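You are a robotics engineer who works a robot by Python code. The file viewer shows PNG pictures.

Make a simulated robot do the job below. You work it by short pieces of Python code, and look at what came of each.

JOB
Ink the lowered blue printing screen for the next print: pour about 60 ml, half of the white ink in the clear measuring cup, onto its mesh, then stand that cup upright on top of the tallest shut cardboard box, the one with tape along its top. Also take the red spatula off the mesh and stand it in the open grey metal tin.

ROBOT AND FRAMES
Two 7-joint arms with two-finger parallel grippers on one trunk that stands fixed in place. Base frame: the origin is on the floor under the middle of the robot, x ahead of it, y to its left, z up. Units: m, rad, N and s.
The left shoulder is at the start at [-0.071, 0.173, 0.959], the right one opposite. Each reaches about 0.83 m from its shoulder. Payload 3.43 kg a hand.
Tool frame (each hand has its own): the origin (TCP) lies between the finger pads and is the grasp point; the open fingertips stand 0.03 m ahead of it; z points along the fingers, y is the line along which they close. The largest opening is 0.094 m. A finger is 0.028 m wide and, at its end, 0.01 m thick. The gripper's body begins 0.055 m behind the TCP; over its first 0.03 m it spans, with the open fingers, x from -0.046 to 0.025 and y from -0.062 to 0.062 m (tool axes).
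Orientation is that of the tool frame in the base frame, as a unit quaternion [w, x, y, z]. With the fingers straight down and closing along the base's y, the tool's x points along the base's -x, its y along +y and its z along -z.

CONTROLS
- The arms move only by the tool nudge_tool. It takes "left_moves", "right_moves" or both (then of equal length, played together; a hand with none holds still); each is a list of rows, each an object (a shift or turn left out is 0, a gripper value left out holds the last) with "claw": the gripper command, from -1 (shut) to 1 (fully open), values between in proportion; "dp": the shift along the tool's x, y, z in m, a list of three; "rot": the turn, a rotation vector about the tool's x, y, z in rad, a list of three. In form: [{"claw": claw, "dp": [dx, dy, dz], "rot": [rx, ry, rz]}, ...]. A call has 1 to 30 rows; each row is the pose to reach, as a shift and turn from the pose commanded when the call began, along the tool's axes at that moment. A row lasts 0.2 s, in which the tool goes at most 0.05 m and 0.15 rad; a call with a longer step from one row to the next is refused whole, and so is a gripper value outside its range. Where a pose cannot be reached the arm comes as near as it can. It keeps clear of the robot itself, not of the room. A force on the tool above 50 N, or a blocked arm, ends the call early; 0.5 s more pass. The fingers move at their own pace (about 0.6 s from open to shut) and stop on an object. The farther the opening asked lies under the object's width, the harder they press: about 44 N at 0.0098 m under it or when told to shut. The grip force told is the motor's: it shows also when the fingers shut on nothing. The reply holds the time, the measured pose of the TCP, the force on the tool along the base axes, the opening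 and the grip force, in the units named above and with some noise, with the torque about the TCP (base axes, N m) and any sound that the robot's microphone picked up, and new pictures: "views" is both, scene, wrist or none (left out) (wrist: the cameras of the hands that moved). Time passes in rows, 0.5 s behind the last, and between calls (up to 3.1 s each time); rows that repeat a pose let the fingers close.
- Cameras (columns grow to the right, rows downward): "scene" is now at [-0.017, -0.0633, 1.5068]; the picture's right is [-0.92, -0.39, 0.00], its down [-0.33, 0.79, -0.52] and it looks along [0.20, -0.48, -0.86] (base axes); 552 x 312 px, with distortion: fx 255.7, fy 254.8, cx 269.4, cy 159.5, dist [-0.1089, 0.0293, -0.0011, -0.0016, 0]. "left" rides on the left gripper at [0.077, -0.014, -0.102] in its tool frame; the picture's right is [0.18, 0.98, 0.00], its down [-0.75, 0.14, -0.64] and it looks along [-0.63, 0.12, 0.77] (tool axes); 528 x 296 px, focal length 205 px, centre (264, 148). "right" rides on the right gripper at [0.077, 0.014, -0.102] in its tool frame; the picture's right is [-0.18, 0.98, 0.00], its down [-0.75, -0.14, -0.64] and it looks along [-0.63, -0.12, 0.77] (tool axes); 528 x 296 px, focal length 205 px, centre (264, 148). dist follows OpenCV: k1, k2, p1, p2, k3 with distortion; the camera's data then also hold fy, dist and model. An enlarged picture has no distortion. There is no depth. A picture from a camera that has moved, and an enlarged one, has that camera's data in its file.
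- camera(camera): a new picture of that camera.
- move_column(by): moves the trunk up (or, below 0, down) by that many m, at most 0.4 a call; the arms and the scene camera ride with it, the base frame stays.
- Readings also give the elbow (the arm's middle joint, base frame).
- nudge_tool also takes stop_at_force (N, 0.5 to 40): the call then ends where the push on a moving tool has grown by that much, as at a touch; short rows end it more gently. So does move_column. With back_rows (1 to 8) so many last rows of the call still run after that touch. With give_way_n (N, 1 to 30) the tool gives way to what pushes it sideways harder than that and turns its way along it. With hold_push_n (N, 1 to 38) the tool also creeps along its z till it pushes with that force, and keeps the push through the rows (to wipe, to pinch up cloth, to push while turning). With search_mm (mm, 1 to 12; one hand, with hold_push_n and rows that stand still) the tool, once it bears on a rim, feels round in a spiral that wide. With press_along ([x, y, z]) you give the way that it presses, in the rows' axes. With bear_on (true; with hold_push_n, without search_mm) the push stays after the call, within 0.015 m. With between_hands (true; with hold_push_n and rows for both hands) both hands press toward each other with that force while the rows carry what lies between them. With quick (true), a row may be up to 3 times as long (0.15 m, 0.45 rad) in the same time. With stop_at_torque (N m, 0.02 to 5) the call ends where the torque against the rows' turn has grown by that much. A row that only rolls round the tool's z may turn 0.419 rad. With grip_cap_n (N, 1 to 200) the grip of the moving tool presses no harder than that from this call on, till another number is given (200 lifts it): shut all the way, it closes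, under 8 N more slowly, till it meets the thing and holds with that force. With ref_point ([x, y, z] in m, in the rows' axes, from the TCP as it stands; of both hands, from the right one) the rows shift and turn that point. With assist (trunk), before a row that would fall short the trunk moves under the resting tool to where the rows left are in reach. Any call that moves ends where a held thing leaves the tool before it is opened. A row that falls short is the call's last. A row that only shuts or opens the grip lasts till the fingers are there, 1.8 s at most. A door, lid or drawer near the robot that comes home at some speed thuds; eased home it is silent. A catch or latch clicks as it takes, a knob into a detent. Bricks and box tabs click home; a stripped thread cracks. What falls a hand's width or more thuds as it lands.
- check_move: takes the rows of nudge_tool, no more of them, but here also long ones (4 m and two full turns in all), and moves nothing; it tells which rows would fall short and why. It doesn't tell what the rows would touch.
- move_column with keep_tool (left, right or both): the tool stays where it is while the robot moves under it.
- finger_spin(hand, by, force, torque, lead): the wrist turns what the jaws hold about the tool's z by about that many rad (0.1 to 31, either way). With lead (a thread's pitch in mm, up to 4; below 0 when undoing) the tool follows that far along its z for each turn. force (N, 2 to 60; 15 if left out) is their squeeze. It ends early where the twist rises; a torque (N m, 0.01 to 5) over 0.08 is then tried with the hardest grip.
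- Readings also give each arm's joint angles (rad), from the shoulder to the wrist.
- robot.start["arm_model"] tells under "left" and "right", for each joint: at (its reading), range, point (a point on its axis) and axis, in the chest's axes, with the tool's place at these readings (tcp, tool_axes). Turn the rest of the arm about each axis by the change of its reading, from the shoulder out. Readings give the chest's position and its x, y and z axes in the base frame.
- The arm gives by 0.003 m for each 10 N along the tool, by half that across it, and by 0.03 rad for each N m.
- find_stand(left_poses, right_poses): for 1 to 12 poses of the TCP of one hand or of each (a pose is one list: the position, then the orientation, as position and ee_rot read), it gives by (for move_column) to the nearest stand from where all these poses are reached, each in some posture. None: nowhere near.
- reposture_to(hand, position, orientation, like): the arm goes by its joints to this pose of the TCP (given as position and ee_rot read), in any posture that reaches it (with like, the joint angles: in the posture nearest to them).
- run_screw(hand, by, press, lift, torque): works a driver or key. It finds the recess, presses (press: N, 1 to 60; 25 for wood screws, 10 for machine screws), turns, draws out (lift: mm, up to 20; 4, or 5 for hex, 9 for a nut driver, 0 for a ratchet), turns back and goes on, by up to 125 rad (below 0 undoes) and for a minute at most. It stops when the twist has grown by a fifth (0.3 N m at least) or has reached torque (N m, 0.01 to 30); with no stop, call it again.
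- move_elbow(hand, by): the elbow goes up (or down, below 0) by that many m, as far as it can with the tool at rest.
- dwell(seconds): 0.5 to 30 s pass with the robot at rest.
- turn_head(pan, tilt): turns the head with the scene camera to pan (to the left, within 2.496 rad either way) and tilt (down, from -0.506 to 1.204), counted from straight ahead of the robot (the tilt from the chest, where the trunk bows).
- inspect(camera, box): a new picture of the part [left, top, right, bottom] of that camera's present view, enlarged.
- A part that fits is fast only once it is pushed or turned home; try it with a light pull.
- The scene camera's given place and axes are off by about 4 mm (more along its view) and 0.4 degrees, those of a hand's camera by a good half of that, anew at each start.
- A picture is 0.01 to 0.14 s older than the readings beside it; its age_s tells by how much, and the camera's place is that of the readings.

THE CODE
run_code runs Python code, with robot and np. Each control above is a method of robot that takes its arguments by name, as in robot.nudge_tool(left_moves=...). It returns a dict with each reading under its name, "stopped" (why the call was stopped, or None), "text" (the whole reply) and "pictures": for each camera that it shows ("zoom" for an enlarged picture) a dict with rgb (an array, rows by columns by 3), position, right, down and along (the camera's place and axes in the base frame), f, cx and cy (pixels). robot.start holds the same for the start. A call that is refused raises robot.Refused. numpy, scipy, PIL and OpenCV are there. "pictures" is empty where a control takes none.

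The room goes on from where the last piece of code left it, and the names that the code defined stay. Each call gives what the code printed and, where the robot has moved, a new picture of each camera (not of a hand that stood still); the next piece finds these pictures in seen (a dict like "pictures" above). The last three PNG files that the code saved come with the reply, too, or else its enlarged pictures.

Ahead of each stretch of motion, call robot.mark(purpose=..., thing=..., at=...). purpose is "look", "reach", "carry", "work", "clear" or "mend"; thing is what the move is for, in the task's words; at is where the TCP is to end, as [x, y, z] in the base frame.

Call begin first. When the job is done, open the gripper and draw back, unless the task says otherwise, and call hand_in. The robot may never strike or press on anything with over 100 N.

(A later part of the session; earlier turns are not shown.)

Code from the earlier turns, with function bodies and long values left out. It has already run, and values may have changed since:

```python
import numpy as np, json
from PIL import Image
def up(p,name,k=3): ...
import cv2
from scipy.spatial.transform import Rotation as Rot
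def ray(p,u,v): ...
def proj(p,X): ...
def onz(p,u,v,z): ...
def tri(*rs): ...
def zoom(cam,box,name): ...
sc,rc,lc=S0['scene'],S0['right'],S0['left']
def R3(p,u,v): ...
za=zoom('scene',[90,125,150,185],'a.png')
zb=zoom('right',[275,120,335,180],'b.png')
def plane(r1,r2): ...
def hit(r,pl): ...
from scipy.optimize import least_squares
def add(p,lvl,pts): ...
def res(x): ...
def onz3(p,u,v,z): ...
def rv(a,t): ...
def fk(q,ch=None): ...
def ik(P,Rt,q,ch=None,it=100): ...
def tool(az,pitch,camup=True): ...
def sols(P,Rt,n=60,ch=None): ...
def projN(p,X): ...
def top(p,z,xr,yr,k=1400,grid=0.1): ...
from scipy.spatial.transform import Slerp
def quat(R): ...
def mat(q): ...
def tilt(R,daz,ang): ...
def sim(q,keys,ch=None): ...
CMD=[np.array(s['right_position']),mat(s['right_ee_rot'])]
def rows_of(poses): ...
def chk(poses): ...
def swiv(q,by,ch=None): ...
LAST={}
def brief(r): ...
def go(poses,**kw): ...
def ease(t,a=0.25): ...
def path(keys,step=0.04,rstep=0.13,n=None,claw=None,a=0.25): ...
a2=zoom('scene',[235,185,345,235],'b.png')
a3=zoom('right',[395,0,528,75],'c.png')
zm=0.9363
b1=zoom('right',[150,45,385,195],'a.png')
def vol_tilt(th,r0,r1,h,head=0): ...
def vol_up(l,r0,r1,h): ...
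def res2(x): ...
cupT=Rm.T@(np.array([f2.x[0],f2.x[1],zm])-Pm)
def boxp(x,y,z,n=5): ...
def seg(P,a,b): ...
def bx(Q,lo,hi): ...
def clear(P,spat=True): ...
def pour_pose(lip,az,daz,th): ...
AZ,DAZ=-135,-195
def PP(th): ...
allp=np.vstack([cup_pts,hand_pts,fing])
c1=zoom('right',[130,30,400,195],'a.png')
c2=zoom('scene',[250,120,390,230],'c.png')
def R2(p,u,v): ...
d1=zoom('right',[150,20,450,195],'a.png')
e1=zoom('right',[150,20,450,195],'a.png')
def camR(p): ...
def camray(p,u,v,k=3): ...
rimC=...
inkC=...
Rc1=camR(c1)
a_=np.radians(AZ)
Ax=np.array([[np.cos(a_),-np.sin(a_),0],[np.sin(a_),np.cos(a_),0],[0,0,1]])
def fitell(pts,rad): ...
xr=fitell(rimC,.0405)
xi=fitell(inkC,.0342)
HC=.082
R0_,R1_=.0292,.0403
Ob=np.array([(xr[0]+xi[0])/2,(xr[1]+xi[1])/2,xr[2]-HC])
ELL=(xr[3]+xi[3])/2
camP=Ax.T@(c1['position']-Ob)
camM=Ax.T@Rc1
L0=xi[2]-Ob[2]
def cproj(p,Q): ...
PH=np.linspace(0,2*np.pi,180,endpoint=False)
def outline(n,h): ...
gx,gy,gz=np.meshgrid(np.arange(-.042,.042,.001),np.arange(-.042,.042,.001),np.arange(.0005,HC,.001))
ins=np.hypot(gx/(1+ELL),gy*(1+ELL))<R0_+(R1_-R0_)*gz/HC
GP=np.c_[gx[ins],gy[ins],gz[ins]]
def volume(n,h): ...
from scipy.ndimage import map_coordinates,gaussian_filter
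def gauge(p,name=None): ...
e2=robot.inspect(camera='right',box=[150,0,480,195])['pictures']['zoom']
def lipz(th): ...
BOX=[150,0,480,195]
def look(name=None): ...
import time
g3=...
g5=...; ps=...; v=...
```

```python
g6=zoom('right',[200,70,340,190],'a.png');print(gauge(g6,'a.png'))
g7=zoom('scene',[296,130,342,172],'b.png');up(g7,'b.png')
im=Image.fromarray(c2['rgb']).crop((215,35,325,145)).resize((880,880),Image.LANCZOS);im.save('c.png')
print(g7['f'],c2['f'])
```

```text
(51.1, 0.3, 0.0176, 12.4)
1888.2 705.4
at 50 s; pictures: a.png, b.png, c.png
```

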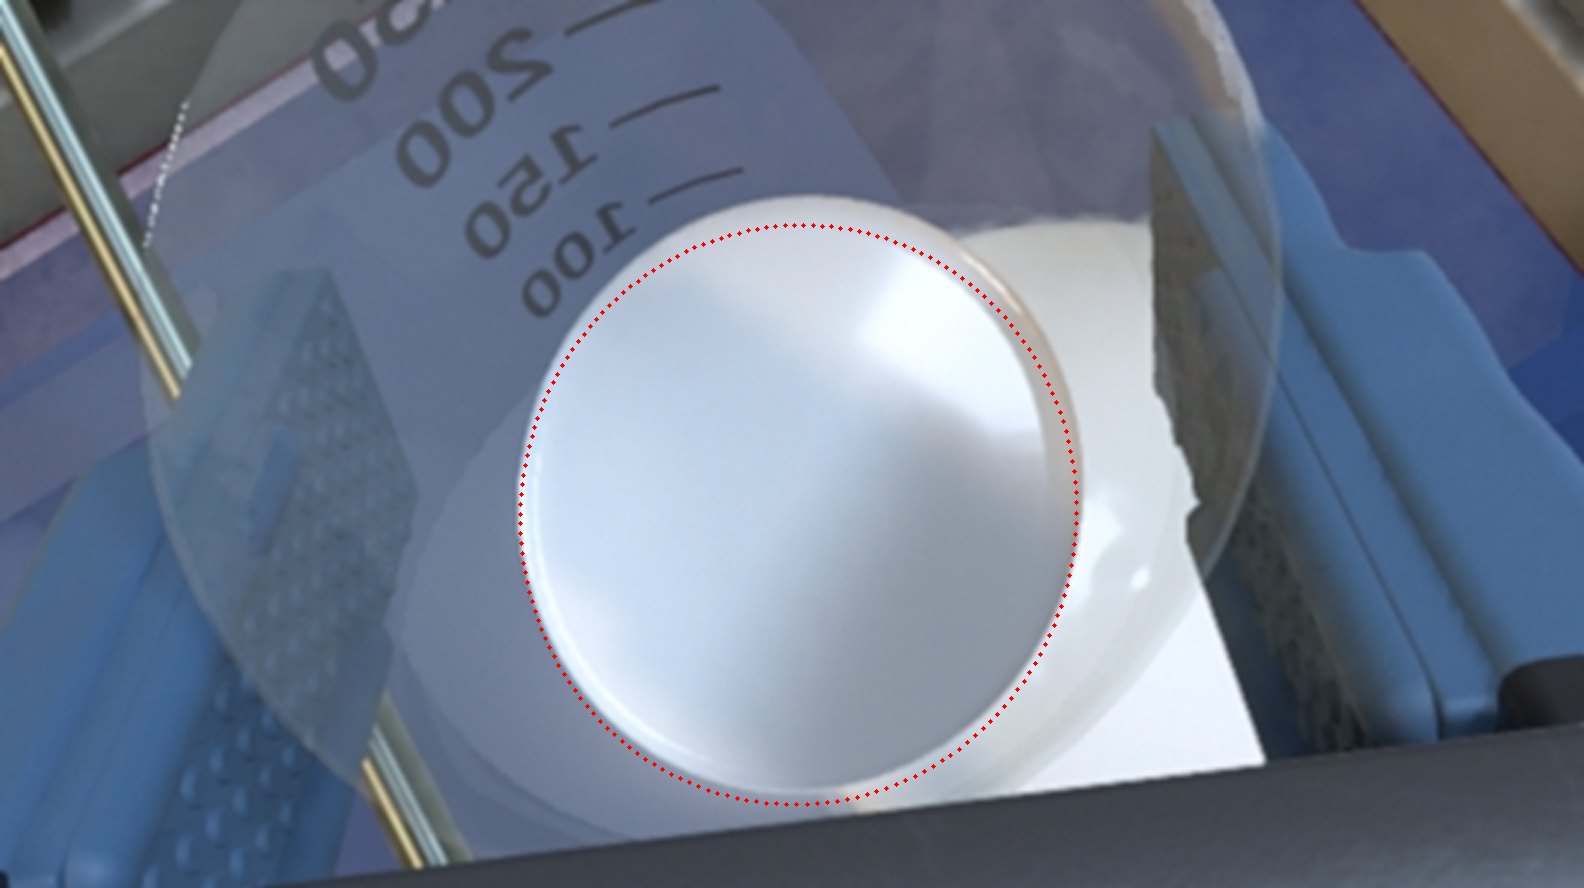

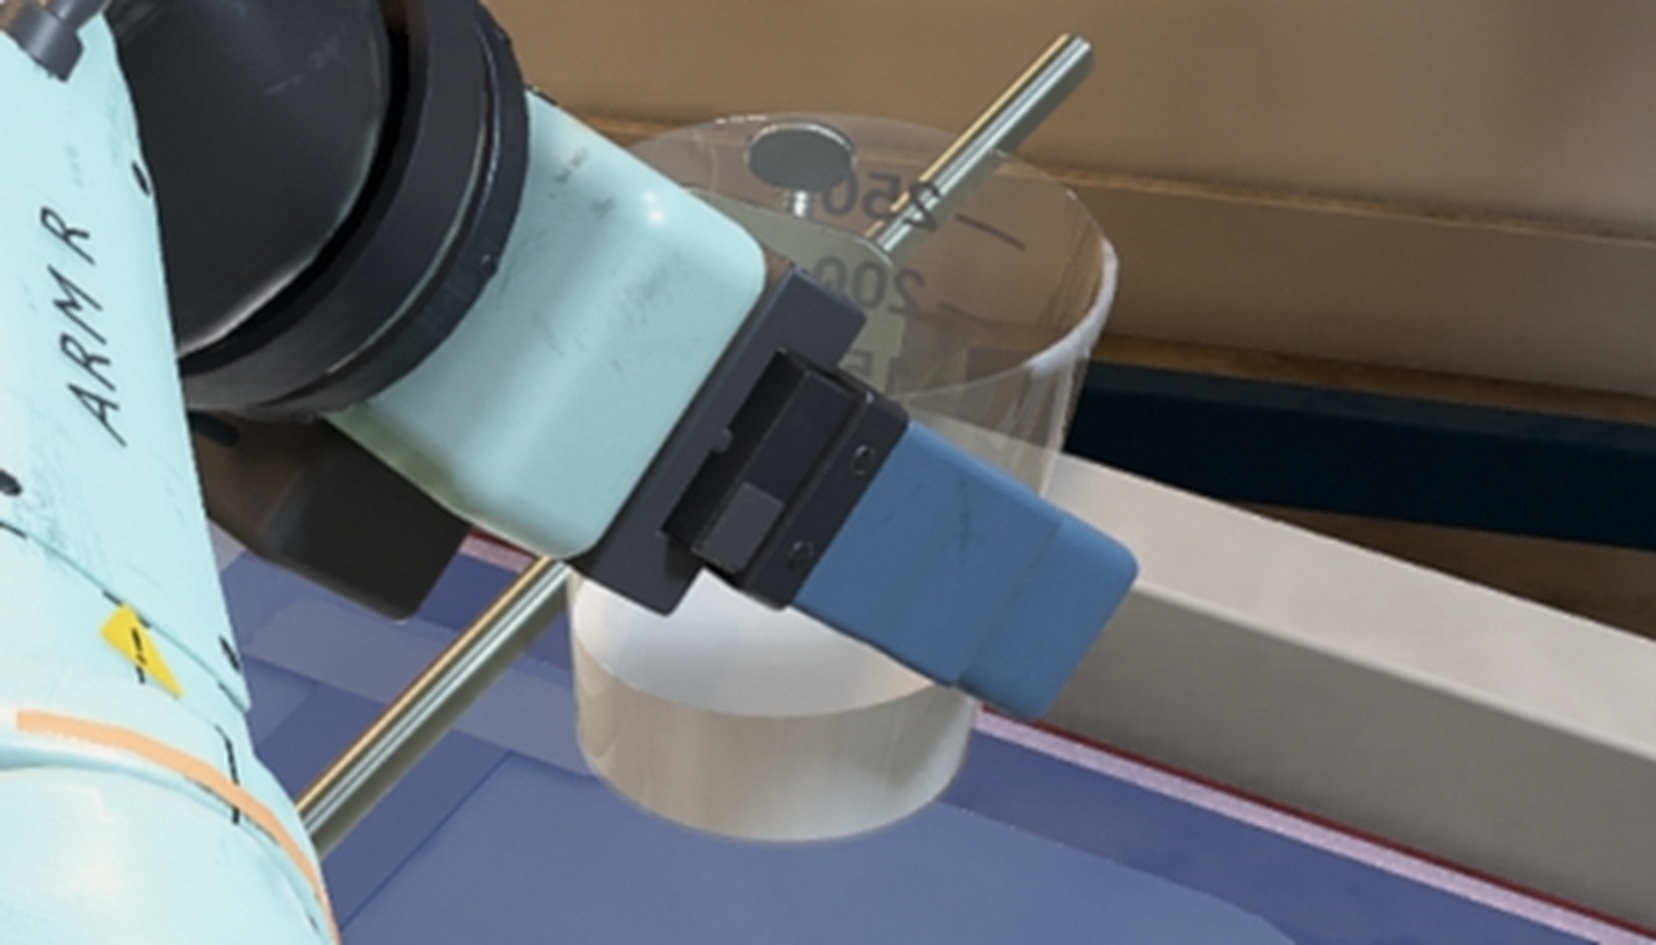

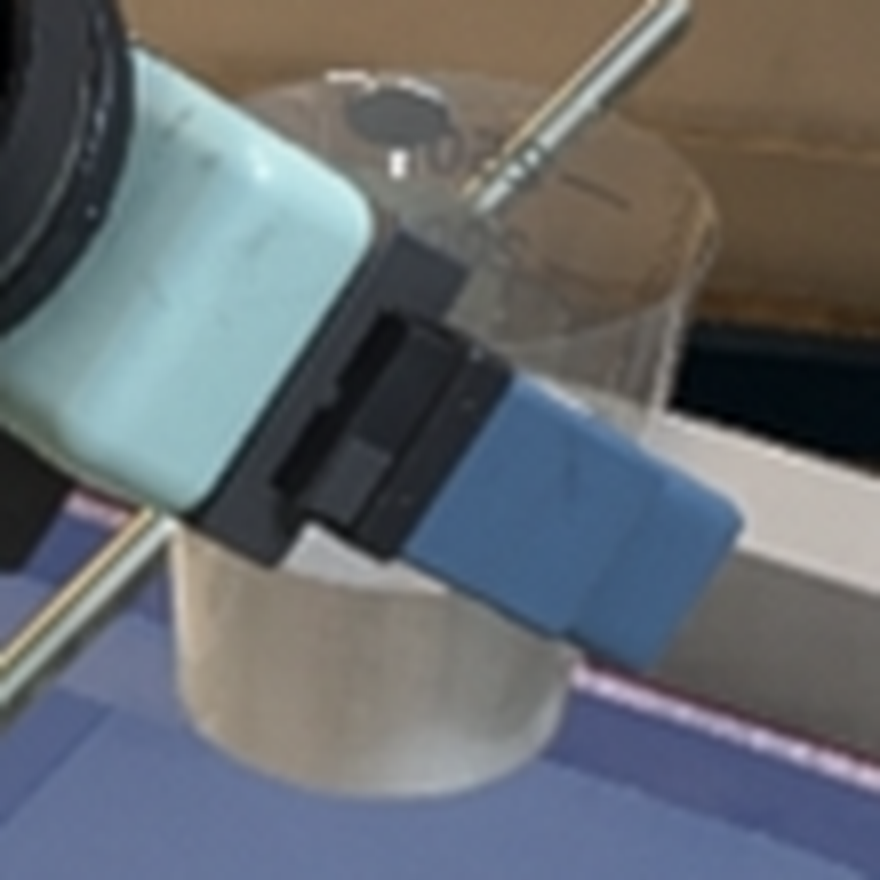

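```python
def R8(u,v): return ray(c2,215+(u+.5)/8-.5,35+(v+.5)/8-.5)
ink_after_h=[R3(g6,*q) for q in [(810,194),(700,222),(610,295),(545,392),(517,505),(535,620),(590,712),(690,778),(790,795),(900,773),(990,712),(1055,615),(1084,490),(1062,370),(1005,280),(910,213)]]
ink_after_s=[R3(g7,*q) for q in [(573,622),(590,657),(640,690),(700,709),(770,717),(850,712),(920,697)]]
bot_after_s=[R3(g7,*q) for q in [(578,738),(600,778),(650,812),(720,835),(790,842),(860,834),(920,808),(958,772)]]
rim_after_s=[R3(g7,*q) for q in [(640,145),(720,119),(810,113),(900,122),(1000,151),(1070,193),(1112,245),(1110,310),(1040,368),(940,395)]]
rim_after_h=[R3(g6,*q) for q in [(186,103),(148,240),(140,350),(160,490),(230,650),(340,775),(1210,575),(1262,440),(1283,280),(1265,130)]]
def rr_(rs,c,z,rad,el):
    out=[]
    for o,d in rs:
        Q=Ax.T@(o+d*(z-o[2])/d[2]-np.r_[c,z]);out.append(np.hypot(Q[0]/(1+el),Q[1]*(1+el))-rad)
    return out
def fit(rs,x0):
    ff=least_squares(lambda x:rr_(rs,x[:2],x[2],x[3],x[4]),x0);print(ff.x.round(4).tolist(),round(np.std(ff.fun)*1000,2));return ff.x
print('after ink');xa=fit(ink_after_h+ink_after_s,[-.028,-.808,1.07,.032,.03])
print('after rim');xra=fit(rim_after_h+rim_after_s,[-.028,-.808,1.13,.04,.03])
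ff=least_squares(lambda x:rr_(bot_after_s,xa[:2],x[0],x[1],xa[4]),[1.05,.03]);print('bottom',ff.x.round(4).tolist(),np.std(ff.fun));xb=ff.x
ink_b_s=[R8(*q) for q in [(280,572),(330,585),(380,591),(440,592)]]
bot_b_s=[R8(*q) for q in [(180,695),(205,737),(255,771),(320,792),(390,798),(460,790),(520,765),(557,730)]]
rim_b_s=[R8(*q) for q in [(245,102),(340,76),(420,71),(500,80),(600,108),(670,152),(716,220),(700,275),(640,325),(540,352)]]
print('before ink');xbi=fit([R3(c1,*q) for q in inkC]+ink_b_s,[-.028,-.808,1.09,.034,.03])
print('before rim');xrb=fit([R3(c1,*q) for q in rimC]+rim_b_s,[-.028,-.808,1.13,.04,.03])
ff=least_squares(lambda x:rr_(bot_b_s,xbi[:2],x[0],x[1],xbi[4]),[1.05,.03]);print('bottom',ff.x.round(4).tolist(),np.std(ff.fun));xbb=ff.x
def fr(h,a,b):return np.pi*h*(a*a+a*b+b*b)/3*1e6
print('V before',fr(xbi[2]-xbb[0],xbi[3],xbb[1]),'after',fr(xa[2]-xb[0],xa[3],xb[1]))
print('puddle',[ (lambda o,d:o+d*(zm+.002-o[2])/d[2])(*R2(g5,*q)).round(3) for q in [(394,378),(628,408),(490,312),(535,468)]])
```

```text
after ink
[-0.0283, -0.8064, 1.0736, 0.0319, 0.0933] 1.92
after rim
[-0.0267, -0.8047, 1.1354, 0.0382, -0.0199] 0.81
bottom [1.0517, 0.0307] 0.0021261207968675997
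before ink
[-0.0276, -0.8073, 1.0888, 0.0338, 0.0437] 0.65
before rim
[-0.0269, -0.8066, 1.1347, 0.0393, 0.0197] 1.36
bottom [1.0505, 0.0301] 0.002714806639267813
V before 122.77388381753954 after 67.342156948518
puddle [array([ 0.   , -0.781,  0.938]), array([-0.132, -0.785,  0.938]), array([-0.051, -0.855,  0.938]), array([-0.082, -0.725,  0.938])]
at 50 s; pictures: none, as the robot has not moved
```

```python
def sidefit(bot,ink,rim,el=.033):
    def g(x):
        c=x[:2];r0,r1,h,L=x[2:6]
        return rr_(bot,c,1.052,r0,el)+rr_(ink,c,1.052+L,r0+(r1-r0)*L/h,el)+rr_(rim,c,1.052+h,r1,el)
    ff=least_squares(g,[-.028,-.808,.03,.04,.082,.03]);x=ff.x
    print(x.round(4).tolist(),round(np.std(ff.fun)*1000,2),'V',vol_up(x[5],x[2],x[3],x[4]));return x
for el in (0,.033):
    sidefit(bot_b_s,ink_b_s,rim_b_s,el);sidefit(bot_after_s,ink_after_s,rim_after_s,el)
# hand camera: height of each outline point on the cup wall
def wallz(p,pts):
    out=[]
    for q in pts:
        d=camM@camray(p,*q);t=np.linspace(.05,.25,4000);Q=camP+t[:,None]*d
        e=np.hypot(Q[:,0]/(1+ELL),Q[:,1]*(1+ELL))-(R0_+(R1_-R0_)*Q[:,2]/HC);i=np.where((e[:-1]<0)&(e[1:]>=0))[0]
        out.append((round(np.degrees(np.arctan2(Q[i[0],1],Q[i[0],0]))),round(Q[i[0],2]*1000,1)) if len(i) else None)
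    return out
print(wallz(c1,inkC[:9]))
print(wallz(g6,[(517,505),(545,392),(610,295),(700,222),(810,194),(910,213),(1005,280),(1062,370),(1084,490)]))
print('marks',wallz(c1,[(767,287),(747,213)]),wallz(g6,[(743,171),(719,88)]))
```

```text
[-0.0231, -0.803, 0.0286, 0.04, 0.0838, 0.0398] 0.78 V 123.26606781360748
[-0.0228, -0.8032, 0.029, 0.0405, 0.0831, 0.0238] 1.06 V 70.37091198748118
[-0.0231, -0.803, 0.0286, 0.0405, 0.0834, 0.0401] 0.41 V 125.12111887222869
[-0.0231, -0.8029, 0.0287, 0.0408, 0.083, 0.0241] 0.62 V 70.48479476592738
[(86, np.float64(37.3)), (61, np.float64(37.2)), (39, np.float64(36.6)), (12, np.float64(36.8)), (-9, np.float64(36.5)), (-30, np.float64(35.8)), (-55, np.float64(35.9)), (-77, np.float64(35.6)), (-101, np.float64(36.7))]
[(82, np.float64(18.4)), (57, np.float64(18.1)), (33, np.float64(18.9)), (10, np.float64(21.8)), (-12, np.float64(23.8)), (-32, np.float64(24.6)), (-54, np.float64(24.5)), (-75, np.float64(23.9)), (-98, np.float64(21.9))]
marks [(0, np.float64(41.1)), (0, np.float64(55.6))] [(0, np.float64(28.8)), (0, np.float64(42.6))]
at 50 s; pictures: none, as the robot has not moved
```

```python
Rb=tool(-35,38);BOXZ=.704
def cup_at(base,R): return np.array(base)-R@cupT
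PB=cup_at([.562,-.125,BOXZ],Rb)
keys=[([.2,-.68,1.118],tool(-108,38)),([.41,-.45,1.085],tool(-72,38)),([.53,-.19,.93],tool(-43,38)),(PB+[0,0,.03],Rb)]
ps=path(keys,step=.048,a=.18);print(len(ps),PB)
q=np.array(LAST['right_joint angles'])
for P,R,_ in ps[::2]:
    c=clear(allp@R.T+P);k=min(c,key=c.get);q[2]=.05;q,e=ik(P,R,q);print(P,k,round(c[k],3),q,fk(q)[2][3])
print(chk(ps[1::2]+[(PB,Rb)])['text'])
```

```text
28 [ 0.555 -0.122  0.757]
[-0.018 -0.8    1.107] rod 0.052 [ 1.271  0.354  0.006  0.755 -0.762  1.233 -1.96 ] [ 0.009 -0.404  1.174]
[ 0.017 -0.786  1.11 ] rod 0.042 [ 1.214  0.292  0.046  0.849 -0.821  1.219 -1.923] [ 0.015 -0.388  1.188]
[ 0.084 -0.754  1.115] rod 0.046 [ 1.078  0.201  0.086  0.993 -0.914  1.206 -1.863] [ 0.022 -0.36   1.208]
[ 0.162 -0.707  1.118] rod 0.061 [ 0.904  0.129  0.135  1.124 -1.018  1.212 -1.799] [ 0.026 -0.336  1.223]
[ 0.233 -0.653  1.117] clamp 0.077 [ 0.727  0.089  0.171  1.228 -1.106  1.222 -1.748] [ 0.028 -0.319  1.232]
[ 0.301 -0.589  1.111] near 0.083 [ 0.537  0.082  0.199  1.32  -1.19   1.237 -1.691] [ 0.034 -0.307  1.236]
[ 0.363 -0.517  1.099] near 0.089 [ 0.345  0.112  0.209  1.387 -1.261  1.246 -1.64 ] [ 0.046 -0.298  1.235]
[ 0.413 -0.446  1.084] mesh 0.095 [ 0.169  0.159  0.195  1.438 -1.315  1.229 -1.603] [ 0.062 -0.288  1.232]
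[ 0.454 -0.369  1.057] mesh 0.067 [ 0.006  0.247  0.175  1.473 -1.372  1.225 -1.525] [ 0.089 -0.273  1.224]
[ 0.49  -0.288  1.013] mesh 0.023 [-0.131  0.373  0.145  1.498 -1.436  1.189 -1.425] [ 0.122 -0.249  1.209]
[ 0.519 -0.217  0.959] mesh -0.031 [-0.225  0.516  0.111  1.503 -1.512  1.114 -1.332] [ 0.155 -0.221  1.187]
[ 0.539 -0.166  0.895] mesh -0.094 [-0.272  0.668  0.072  1.489 -1.604  1.03  -1.227] [ 0.185 -0.194  1.158]
[ 0.551 -0.135  0.829] mesh -0.161 [-0.283  0.824  0.039  1.451 -1.703  0.969 -1.111] [ 0.21  -0.171  1.121]
[ 0.555 -0.123  0.792] mesh -0.198 [-0.276  0.909  0.031  1.423 -1.765  0.942 -1.051] [ 0.222 -0.161  1.098]
every row is in reach
at 50 s; pictures: scene
```

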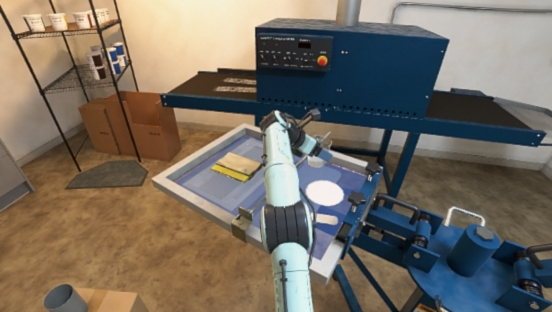

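```python
robot.mark(purpose="carry",thing="clear measuring cup",at=[float(x) for x in PB])
r=go(ps,views='both');F=r['pictures']
up(F['right'],'a.png')
f1=zoom('scene',[225,165,375,250],'b.png');up(f1,'b.png')
```

```text
err mm [ 0.5  1.5 -0.7] deg [-0.11  0.09  0.24]
stopped None; clock 56.3; right_position [0.5559, -0.12, 0.7863]; right_ee_rot [0.132, 0.858, -0.268, 0.418]; right_force [0.1, 0.9, -0.4]; right_moment [-0.01, 0.02, -0.02]; right_width 0.0757; right_gripper_force 22.0; right_joint angles [-0.031, 0.969, 0.422, 1.421, -1.977, 1.147, -1.117]; right_elbow [0.2345, -0.2053, 1.0685]; chest position [-0.1007, -0.0002, 0.9647]; 
  >> right joints allow a turn about the tool's z of: [4.712, -1.92]
at 56 s; pictures: scene, right, a.png, b.png
```

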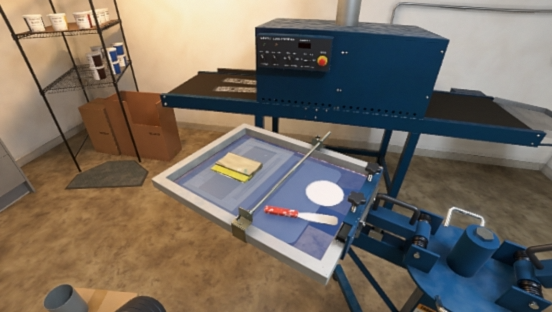

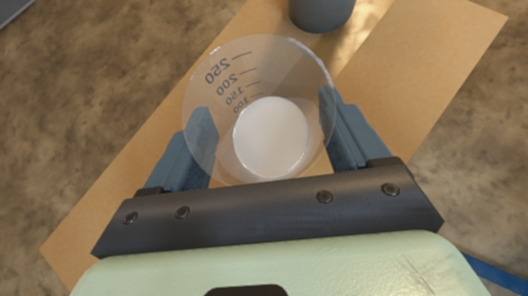

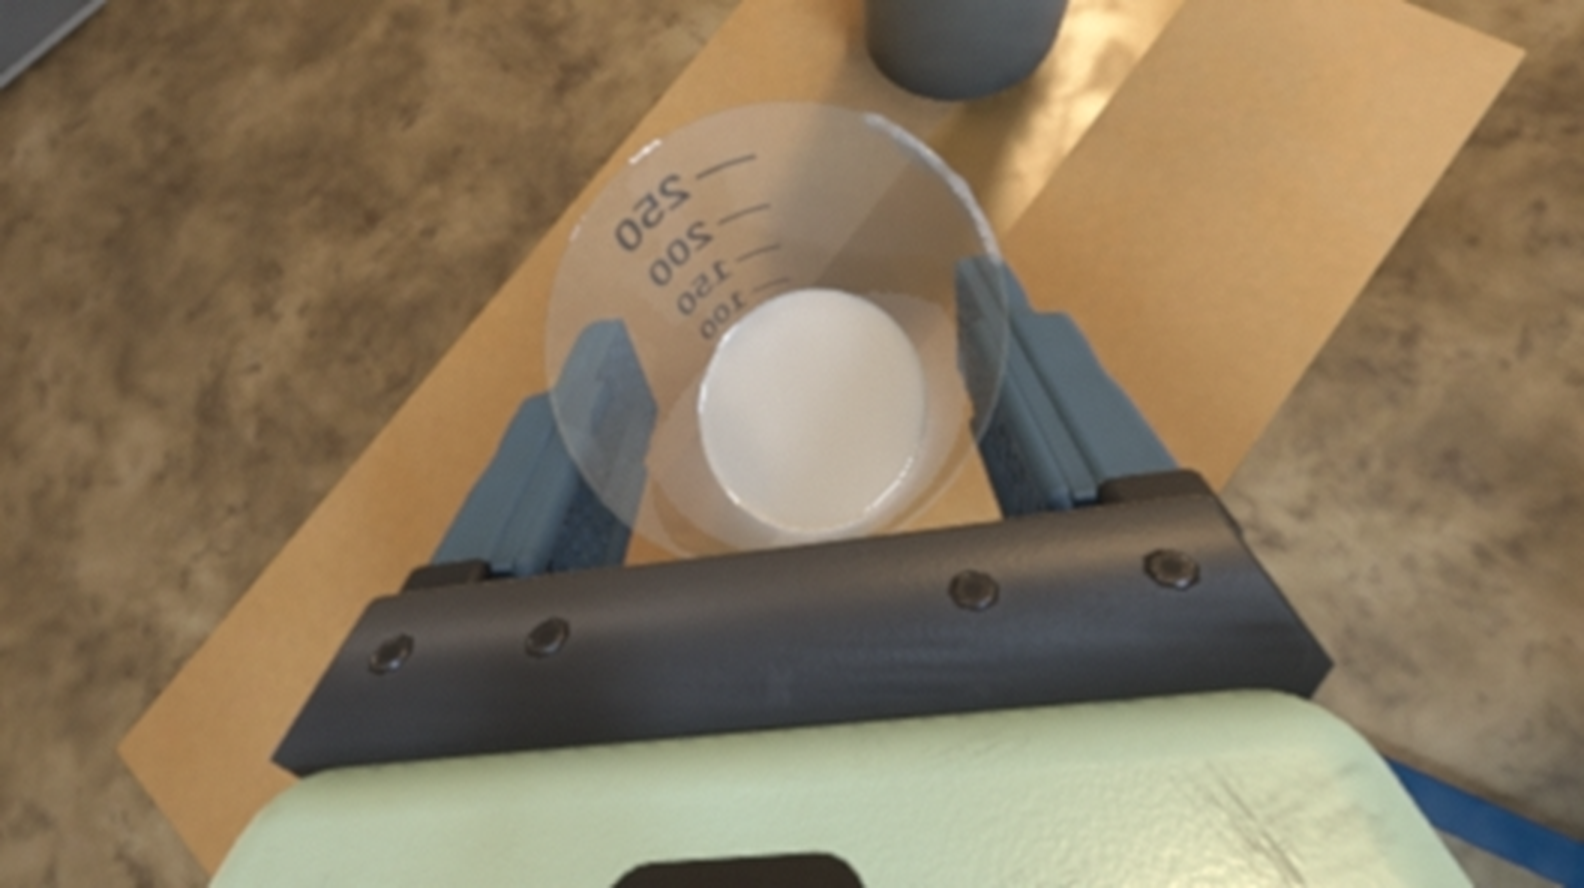

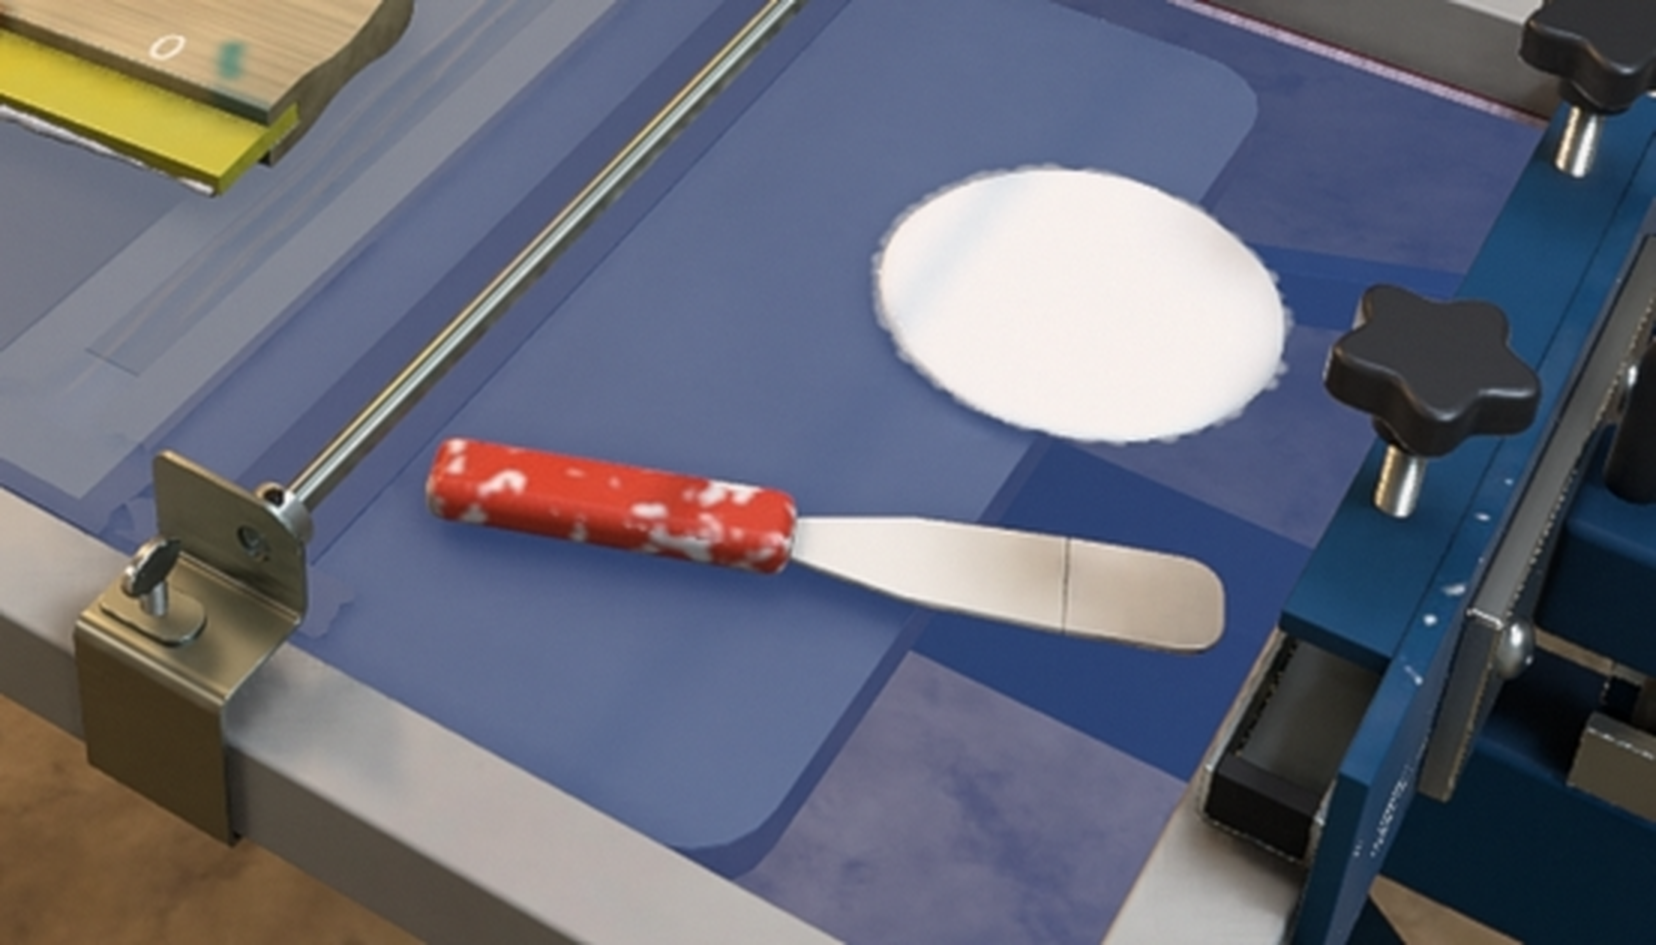

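```python
Fr=F['right']
print('nr',tri(R3(Fr,1526,50),R3(rc,794,326),R3(lc,354,213)))
print('fl',tri(R3(Fr,117,747),R3(rc,1279,371),R3(lc,869,425)))
f2=zoom('right',[200,70,340,190],'a.png');print(gauge(f2,'a.png'))
f3=zoom('right',[270,0,380,50],'b.png');up(f3,'b.png')
```

```text
nr (array([ 0.503, -0.405,  0.69 ]), [0.0020688919339870767, 0.002208743619923345, 0.0032797067516244565])
fl (array([0.658, 0.143, 0.701]), [0.002630229359257006, 0.003422209201514536, 0.00418132322622156])
(70.7, 0.2, 0.0237, 12.1)
at 56 s; pictures: a.png, b.png
```

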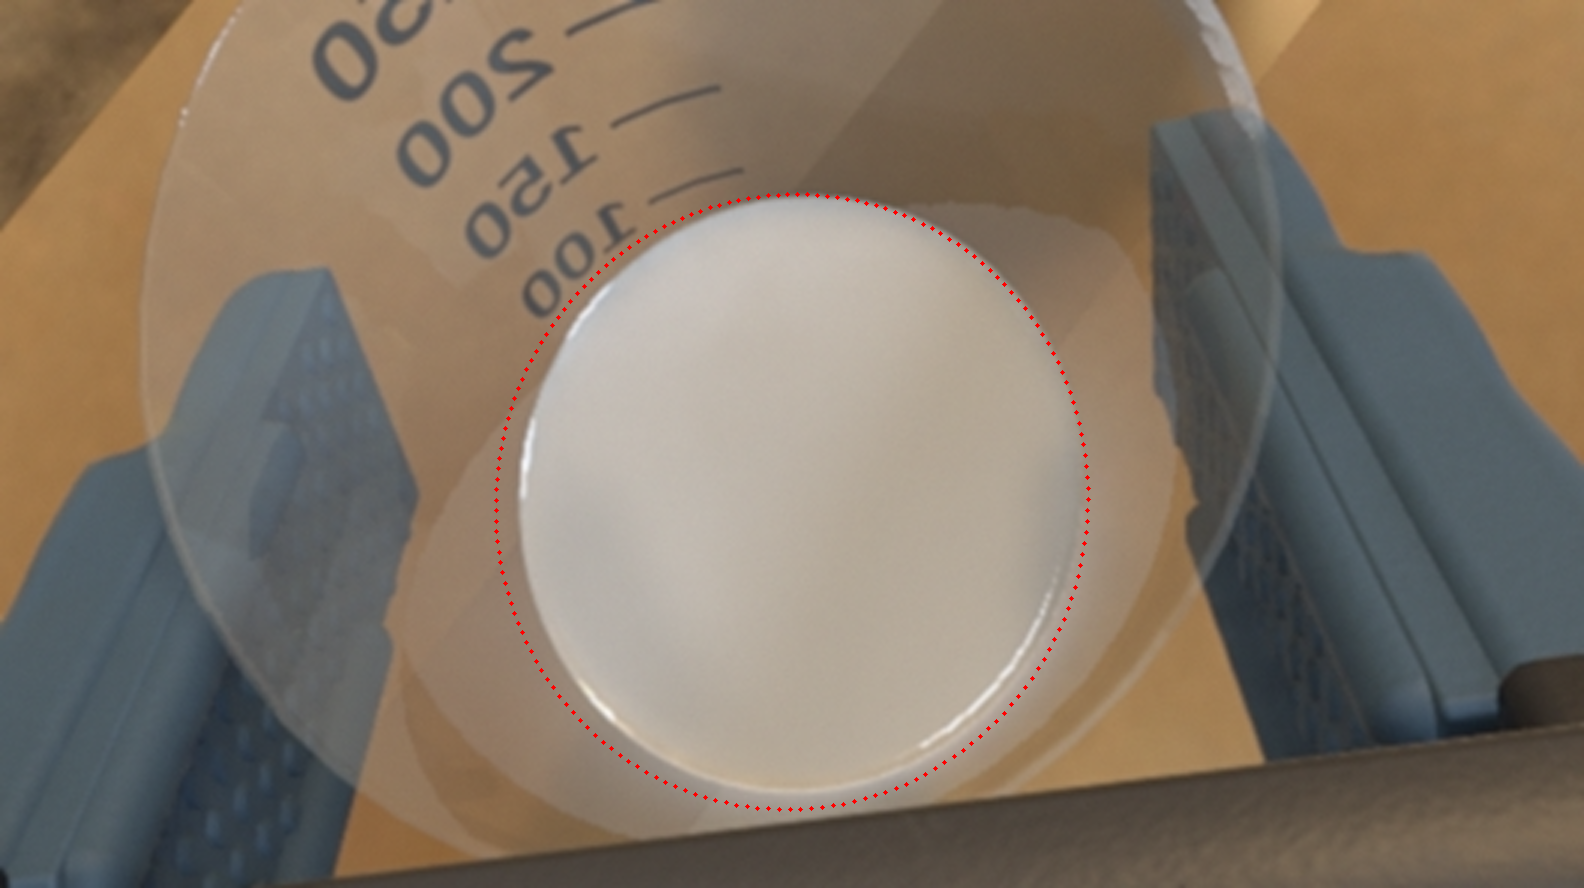

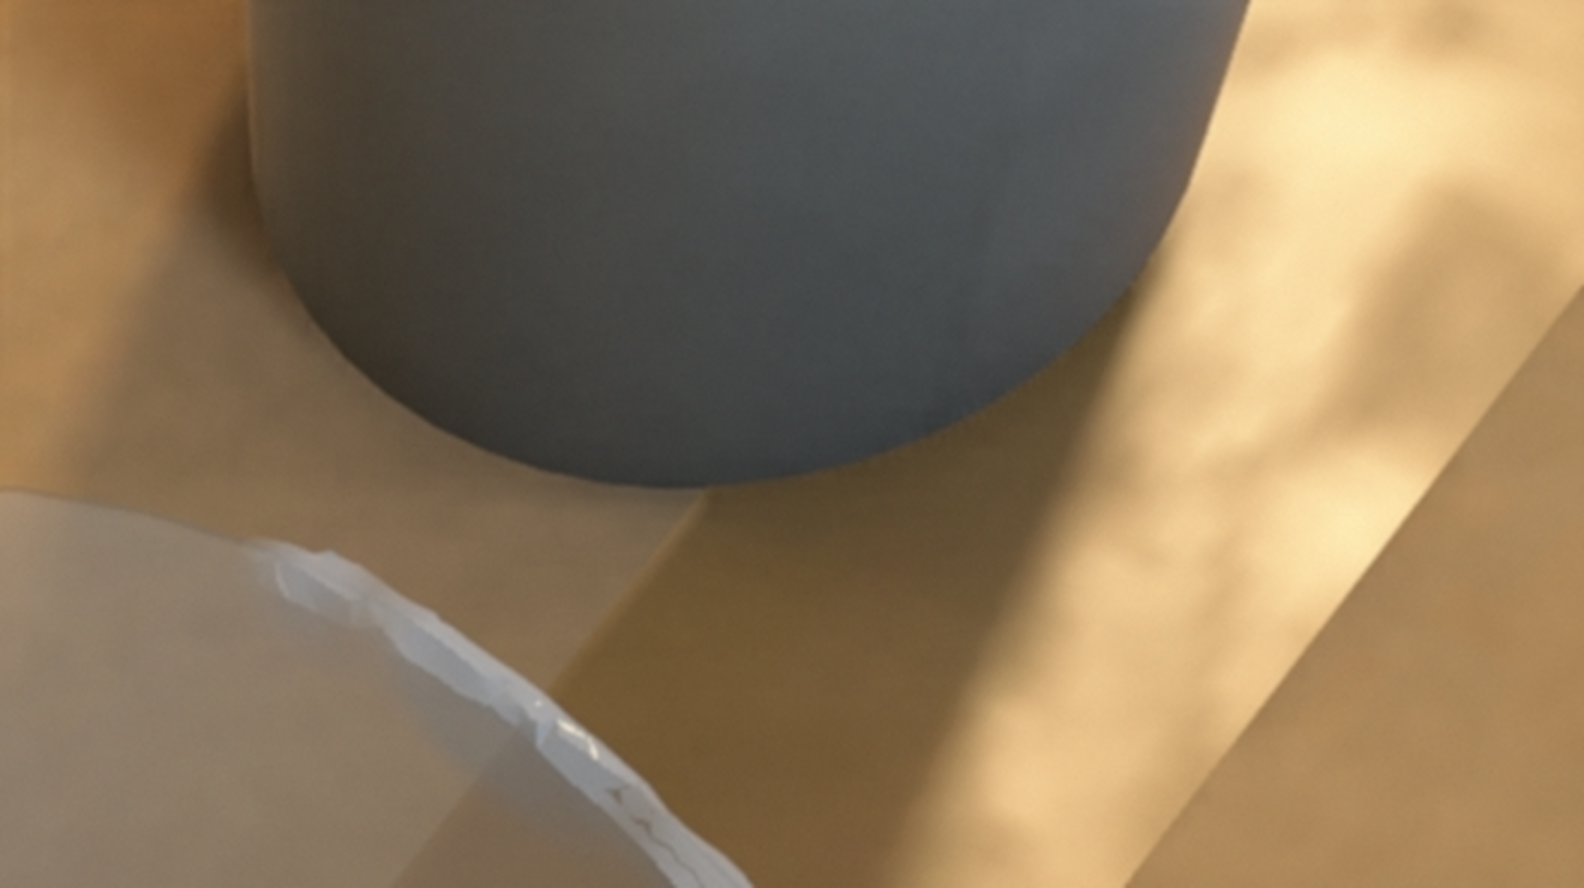

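```python
Rb2=tool(-35,39.7)
robot.mark(purpose="carry",thing="clear measuring cup",at=[float(x) for x in PB])
z0=CMD[0][2]
sl=Slerp([0,1],Rot.from_matrix([Rb,Rb2]))
zs=np.r_[z0-np.arange(1,6)*.0048,z0-.024-np.arange(1,13)*.002]
ps=[(np.r_[PB[:2],z],sl(min(1,(i+1)/4)).as_matrix()) for i,z in enumerate(zs)]
r=go(ps,stop_at_force=3,views='wrist')
```

```text
err mm [-0.2  0.   7. ] deg [-0.    0.07  0.27]
stopped stopped in row 16 (right hand): the force on the tool changed by as much as was asked; the commanded pose now lies on the row's line, as far along as the tool got; clock 60.0; right_position [0.5552, -0.1215, 0.746]; right_ee_rot [0.127, 0.864, -0.27, 0.405]; right_force [0.2, 0.2, -0.6]; right_moment [0.0, -0.05, -0.05]; right_width 0.0755; right_gripper_force 21.9; right_joint angles [-0.024, 1.04, 0.393, 1.379, -1.993, 1.103, -1.089]; right_elbow [0.2425, -0.1981, 1.0426]; chest position [-0.1008, -0.0002, 0.9646]; 
  >> right joints allow a turn about the tool's z of: [4.712, -1.92]
  >> stopped in row 16 (right hand): the force on the tool changed by as much as was asked; the commanded pose now lies on the row's line, as far along as the tool got
at 60 s; pictures: scene, right
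```

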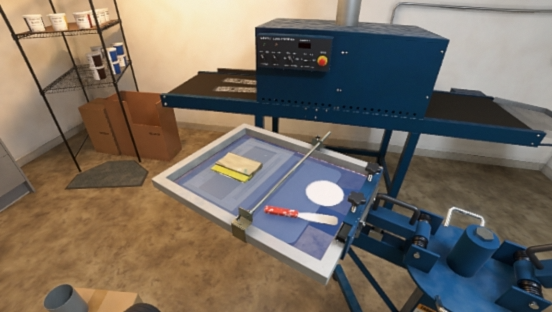

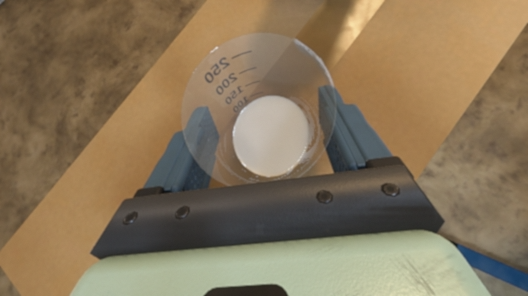

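```python
BOXZ=.693
def circ(rs,x0,z=None):
    def g(x):
        zz=x[3] if z is None else z
        return [np.hypot(*((o+d*(zz-o[2])/d[2])[:2]-x[:2]))-x[2] for o,d in rs]
    ff=least_squares(g,x0);print(ff.x.round(4).tolist(),round(np.std(ff.fun)*1000,2));return ff.x
print('tin base');tb=circ([R3(f3,*q) for q in [(256,195),(290,285),(350,362),(440,428),(550,472),(670,488),(800,476),(930,435),(1050,365),(1150,262)]],[.67,-.29,.037],BOXZ)
print('tin rim');tr=circ([ray(za,*q) for q in [(166,137),(180,103),(210,81),(246,73),(278,82),(291,108),(280,138),(250,162),(210,172),(178,162)]]+[ray(zb,*q) for q in [(212,200),(228,172),(272,158),(312,169),(329,194),(312,226),(262,242),(225,228)]],[.67,-.29,.037,.8])
print('tin base in start view');circ([ray(zb,*q) for q in [(197,100),(207,79),(228,66),(252,62),(278,68),(294,82)]],[.67,-.29,.037],BOXZ)
for nm,p,pts,z in [('handle far top',a2,[(470,397),(925,470)],.951),('handle near low',a2,[(455,512),(905,586)],.9395),('ends',a2,[(432,465),(945,515)],.947),('h far',a3,[(230,520),(1230,85)],.951),('h near',a3,[(330,768),(1310,345)],.9395),('blade root',a2,[(950,508),(942,565)],.944),('blade',a2,[(1120,507),(1095,625),(1325,537),(1317,665),(1538,635)],.941)]:
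    print(nm,[onz3(p,*q,z).tolist() for q in pts])
print('rod',onz3(f1,305,490,1.011),onz3(f1,788,0,1.011))
print('plate corner',onz3(f1,1281,612,1.028),onz3(f1,1556,100,1.028),'stem',onz3(f1,1393,510,1.028))
```

```text
tin base
[0.662, -0.2861, 0.0397] 0.07
tin rim
[0.6688, -0.2876, 0.0401, 0.8009] 1.24
tin base in start view
[0.6646, -0.2885, 0.0389] 0.46
handle far top [[0.1176, -0.6681, 0.951], [0.0177, -0.6683, 0.951]]
handle near low [[0.1155, -0.645, 0.9395], [0.0182, -0.6454, 0.9395]]
ends [[0.1218, -0.6503, 0.947], [0.0121, -0.6602, 0.947]]
h far [[0.1154, -0.6703, 0.951], [0.0185, -0.67, 0.951]]
h near [[0.1115, -0.6472, 0.9395], [0.0143, -0.6473, 0.9395]]
blade root [[0.0115, -0.6653, 0.944], [0.0111, -0.6488, 0.944]]
blade [[-0.0239, -0.6766, 0.941], [-0.0219, -0.6421, 0.941], [-0.0673, -0.6775, 0.941], [-0.0674, -0.6414, 0.941], [-0.1117, -0.6596, 0.941]]
rod [ 0.138 -0.581  1.011] [ 0.041 -0.834  1.011]
plate corner [-0.113 -0.579  1.028] [-0.199 -0.809  1.028] stem [-0.141 -0.62   1.028]
at 60 s; pictures: none, as the robot has not moved
```

```python
P0,R0c=CMD[0].copy(),CMD[1].copy()
Pout=P0-0.10*R0c[:,2]+[0,0,.02]
robot.mark(purpose="clear",thing="clear measuring cup",at=[float(x) for x in Pout])
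ps=[(P0,R0c,1)]+path([(P0-0.05*R0c[:,2]+[0,0,.004],R0c),(Pout,R0c)],n=6,claw=1,a=.35)
r=go(ps,views='wrist');Gp=r['pictures']['right'];up(Gp,'a.png')
k1=zoom('right',[200,5,340,125],'b.png');up(k1,'b.png')
```

```text
err mm [0.3 1.3 1.9] deg [ 0. -0. -0.]
stopped None; clock 62.2; right_position [0.4923, -0.0764, 0.8319]; right_ee_rot [0.127, 0.864, -0.27, 0.405]; right_force [0.8, 0.1, -0.9]; right_moment [-0.01, -0.01, 0.03]; right_width 0.0935; right_gripper_force 0.1; right_joint angles [-0.108, 0.826, 0.478, 1.658, -1.869, 1.274, -1.031]; right_elbow [0.2139, -0.1983, 1.1134]; chest position [-0.1007, -0.0002, 0.9649]; 
  >> right joints allow a turn about the tool's z of: [4.712, -1.92]
at 62 s; pictures: scene, right, a.png, b.png
```

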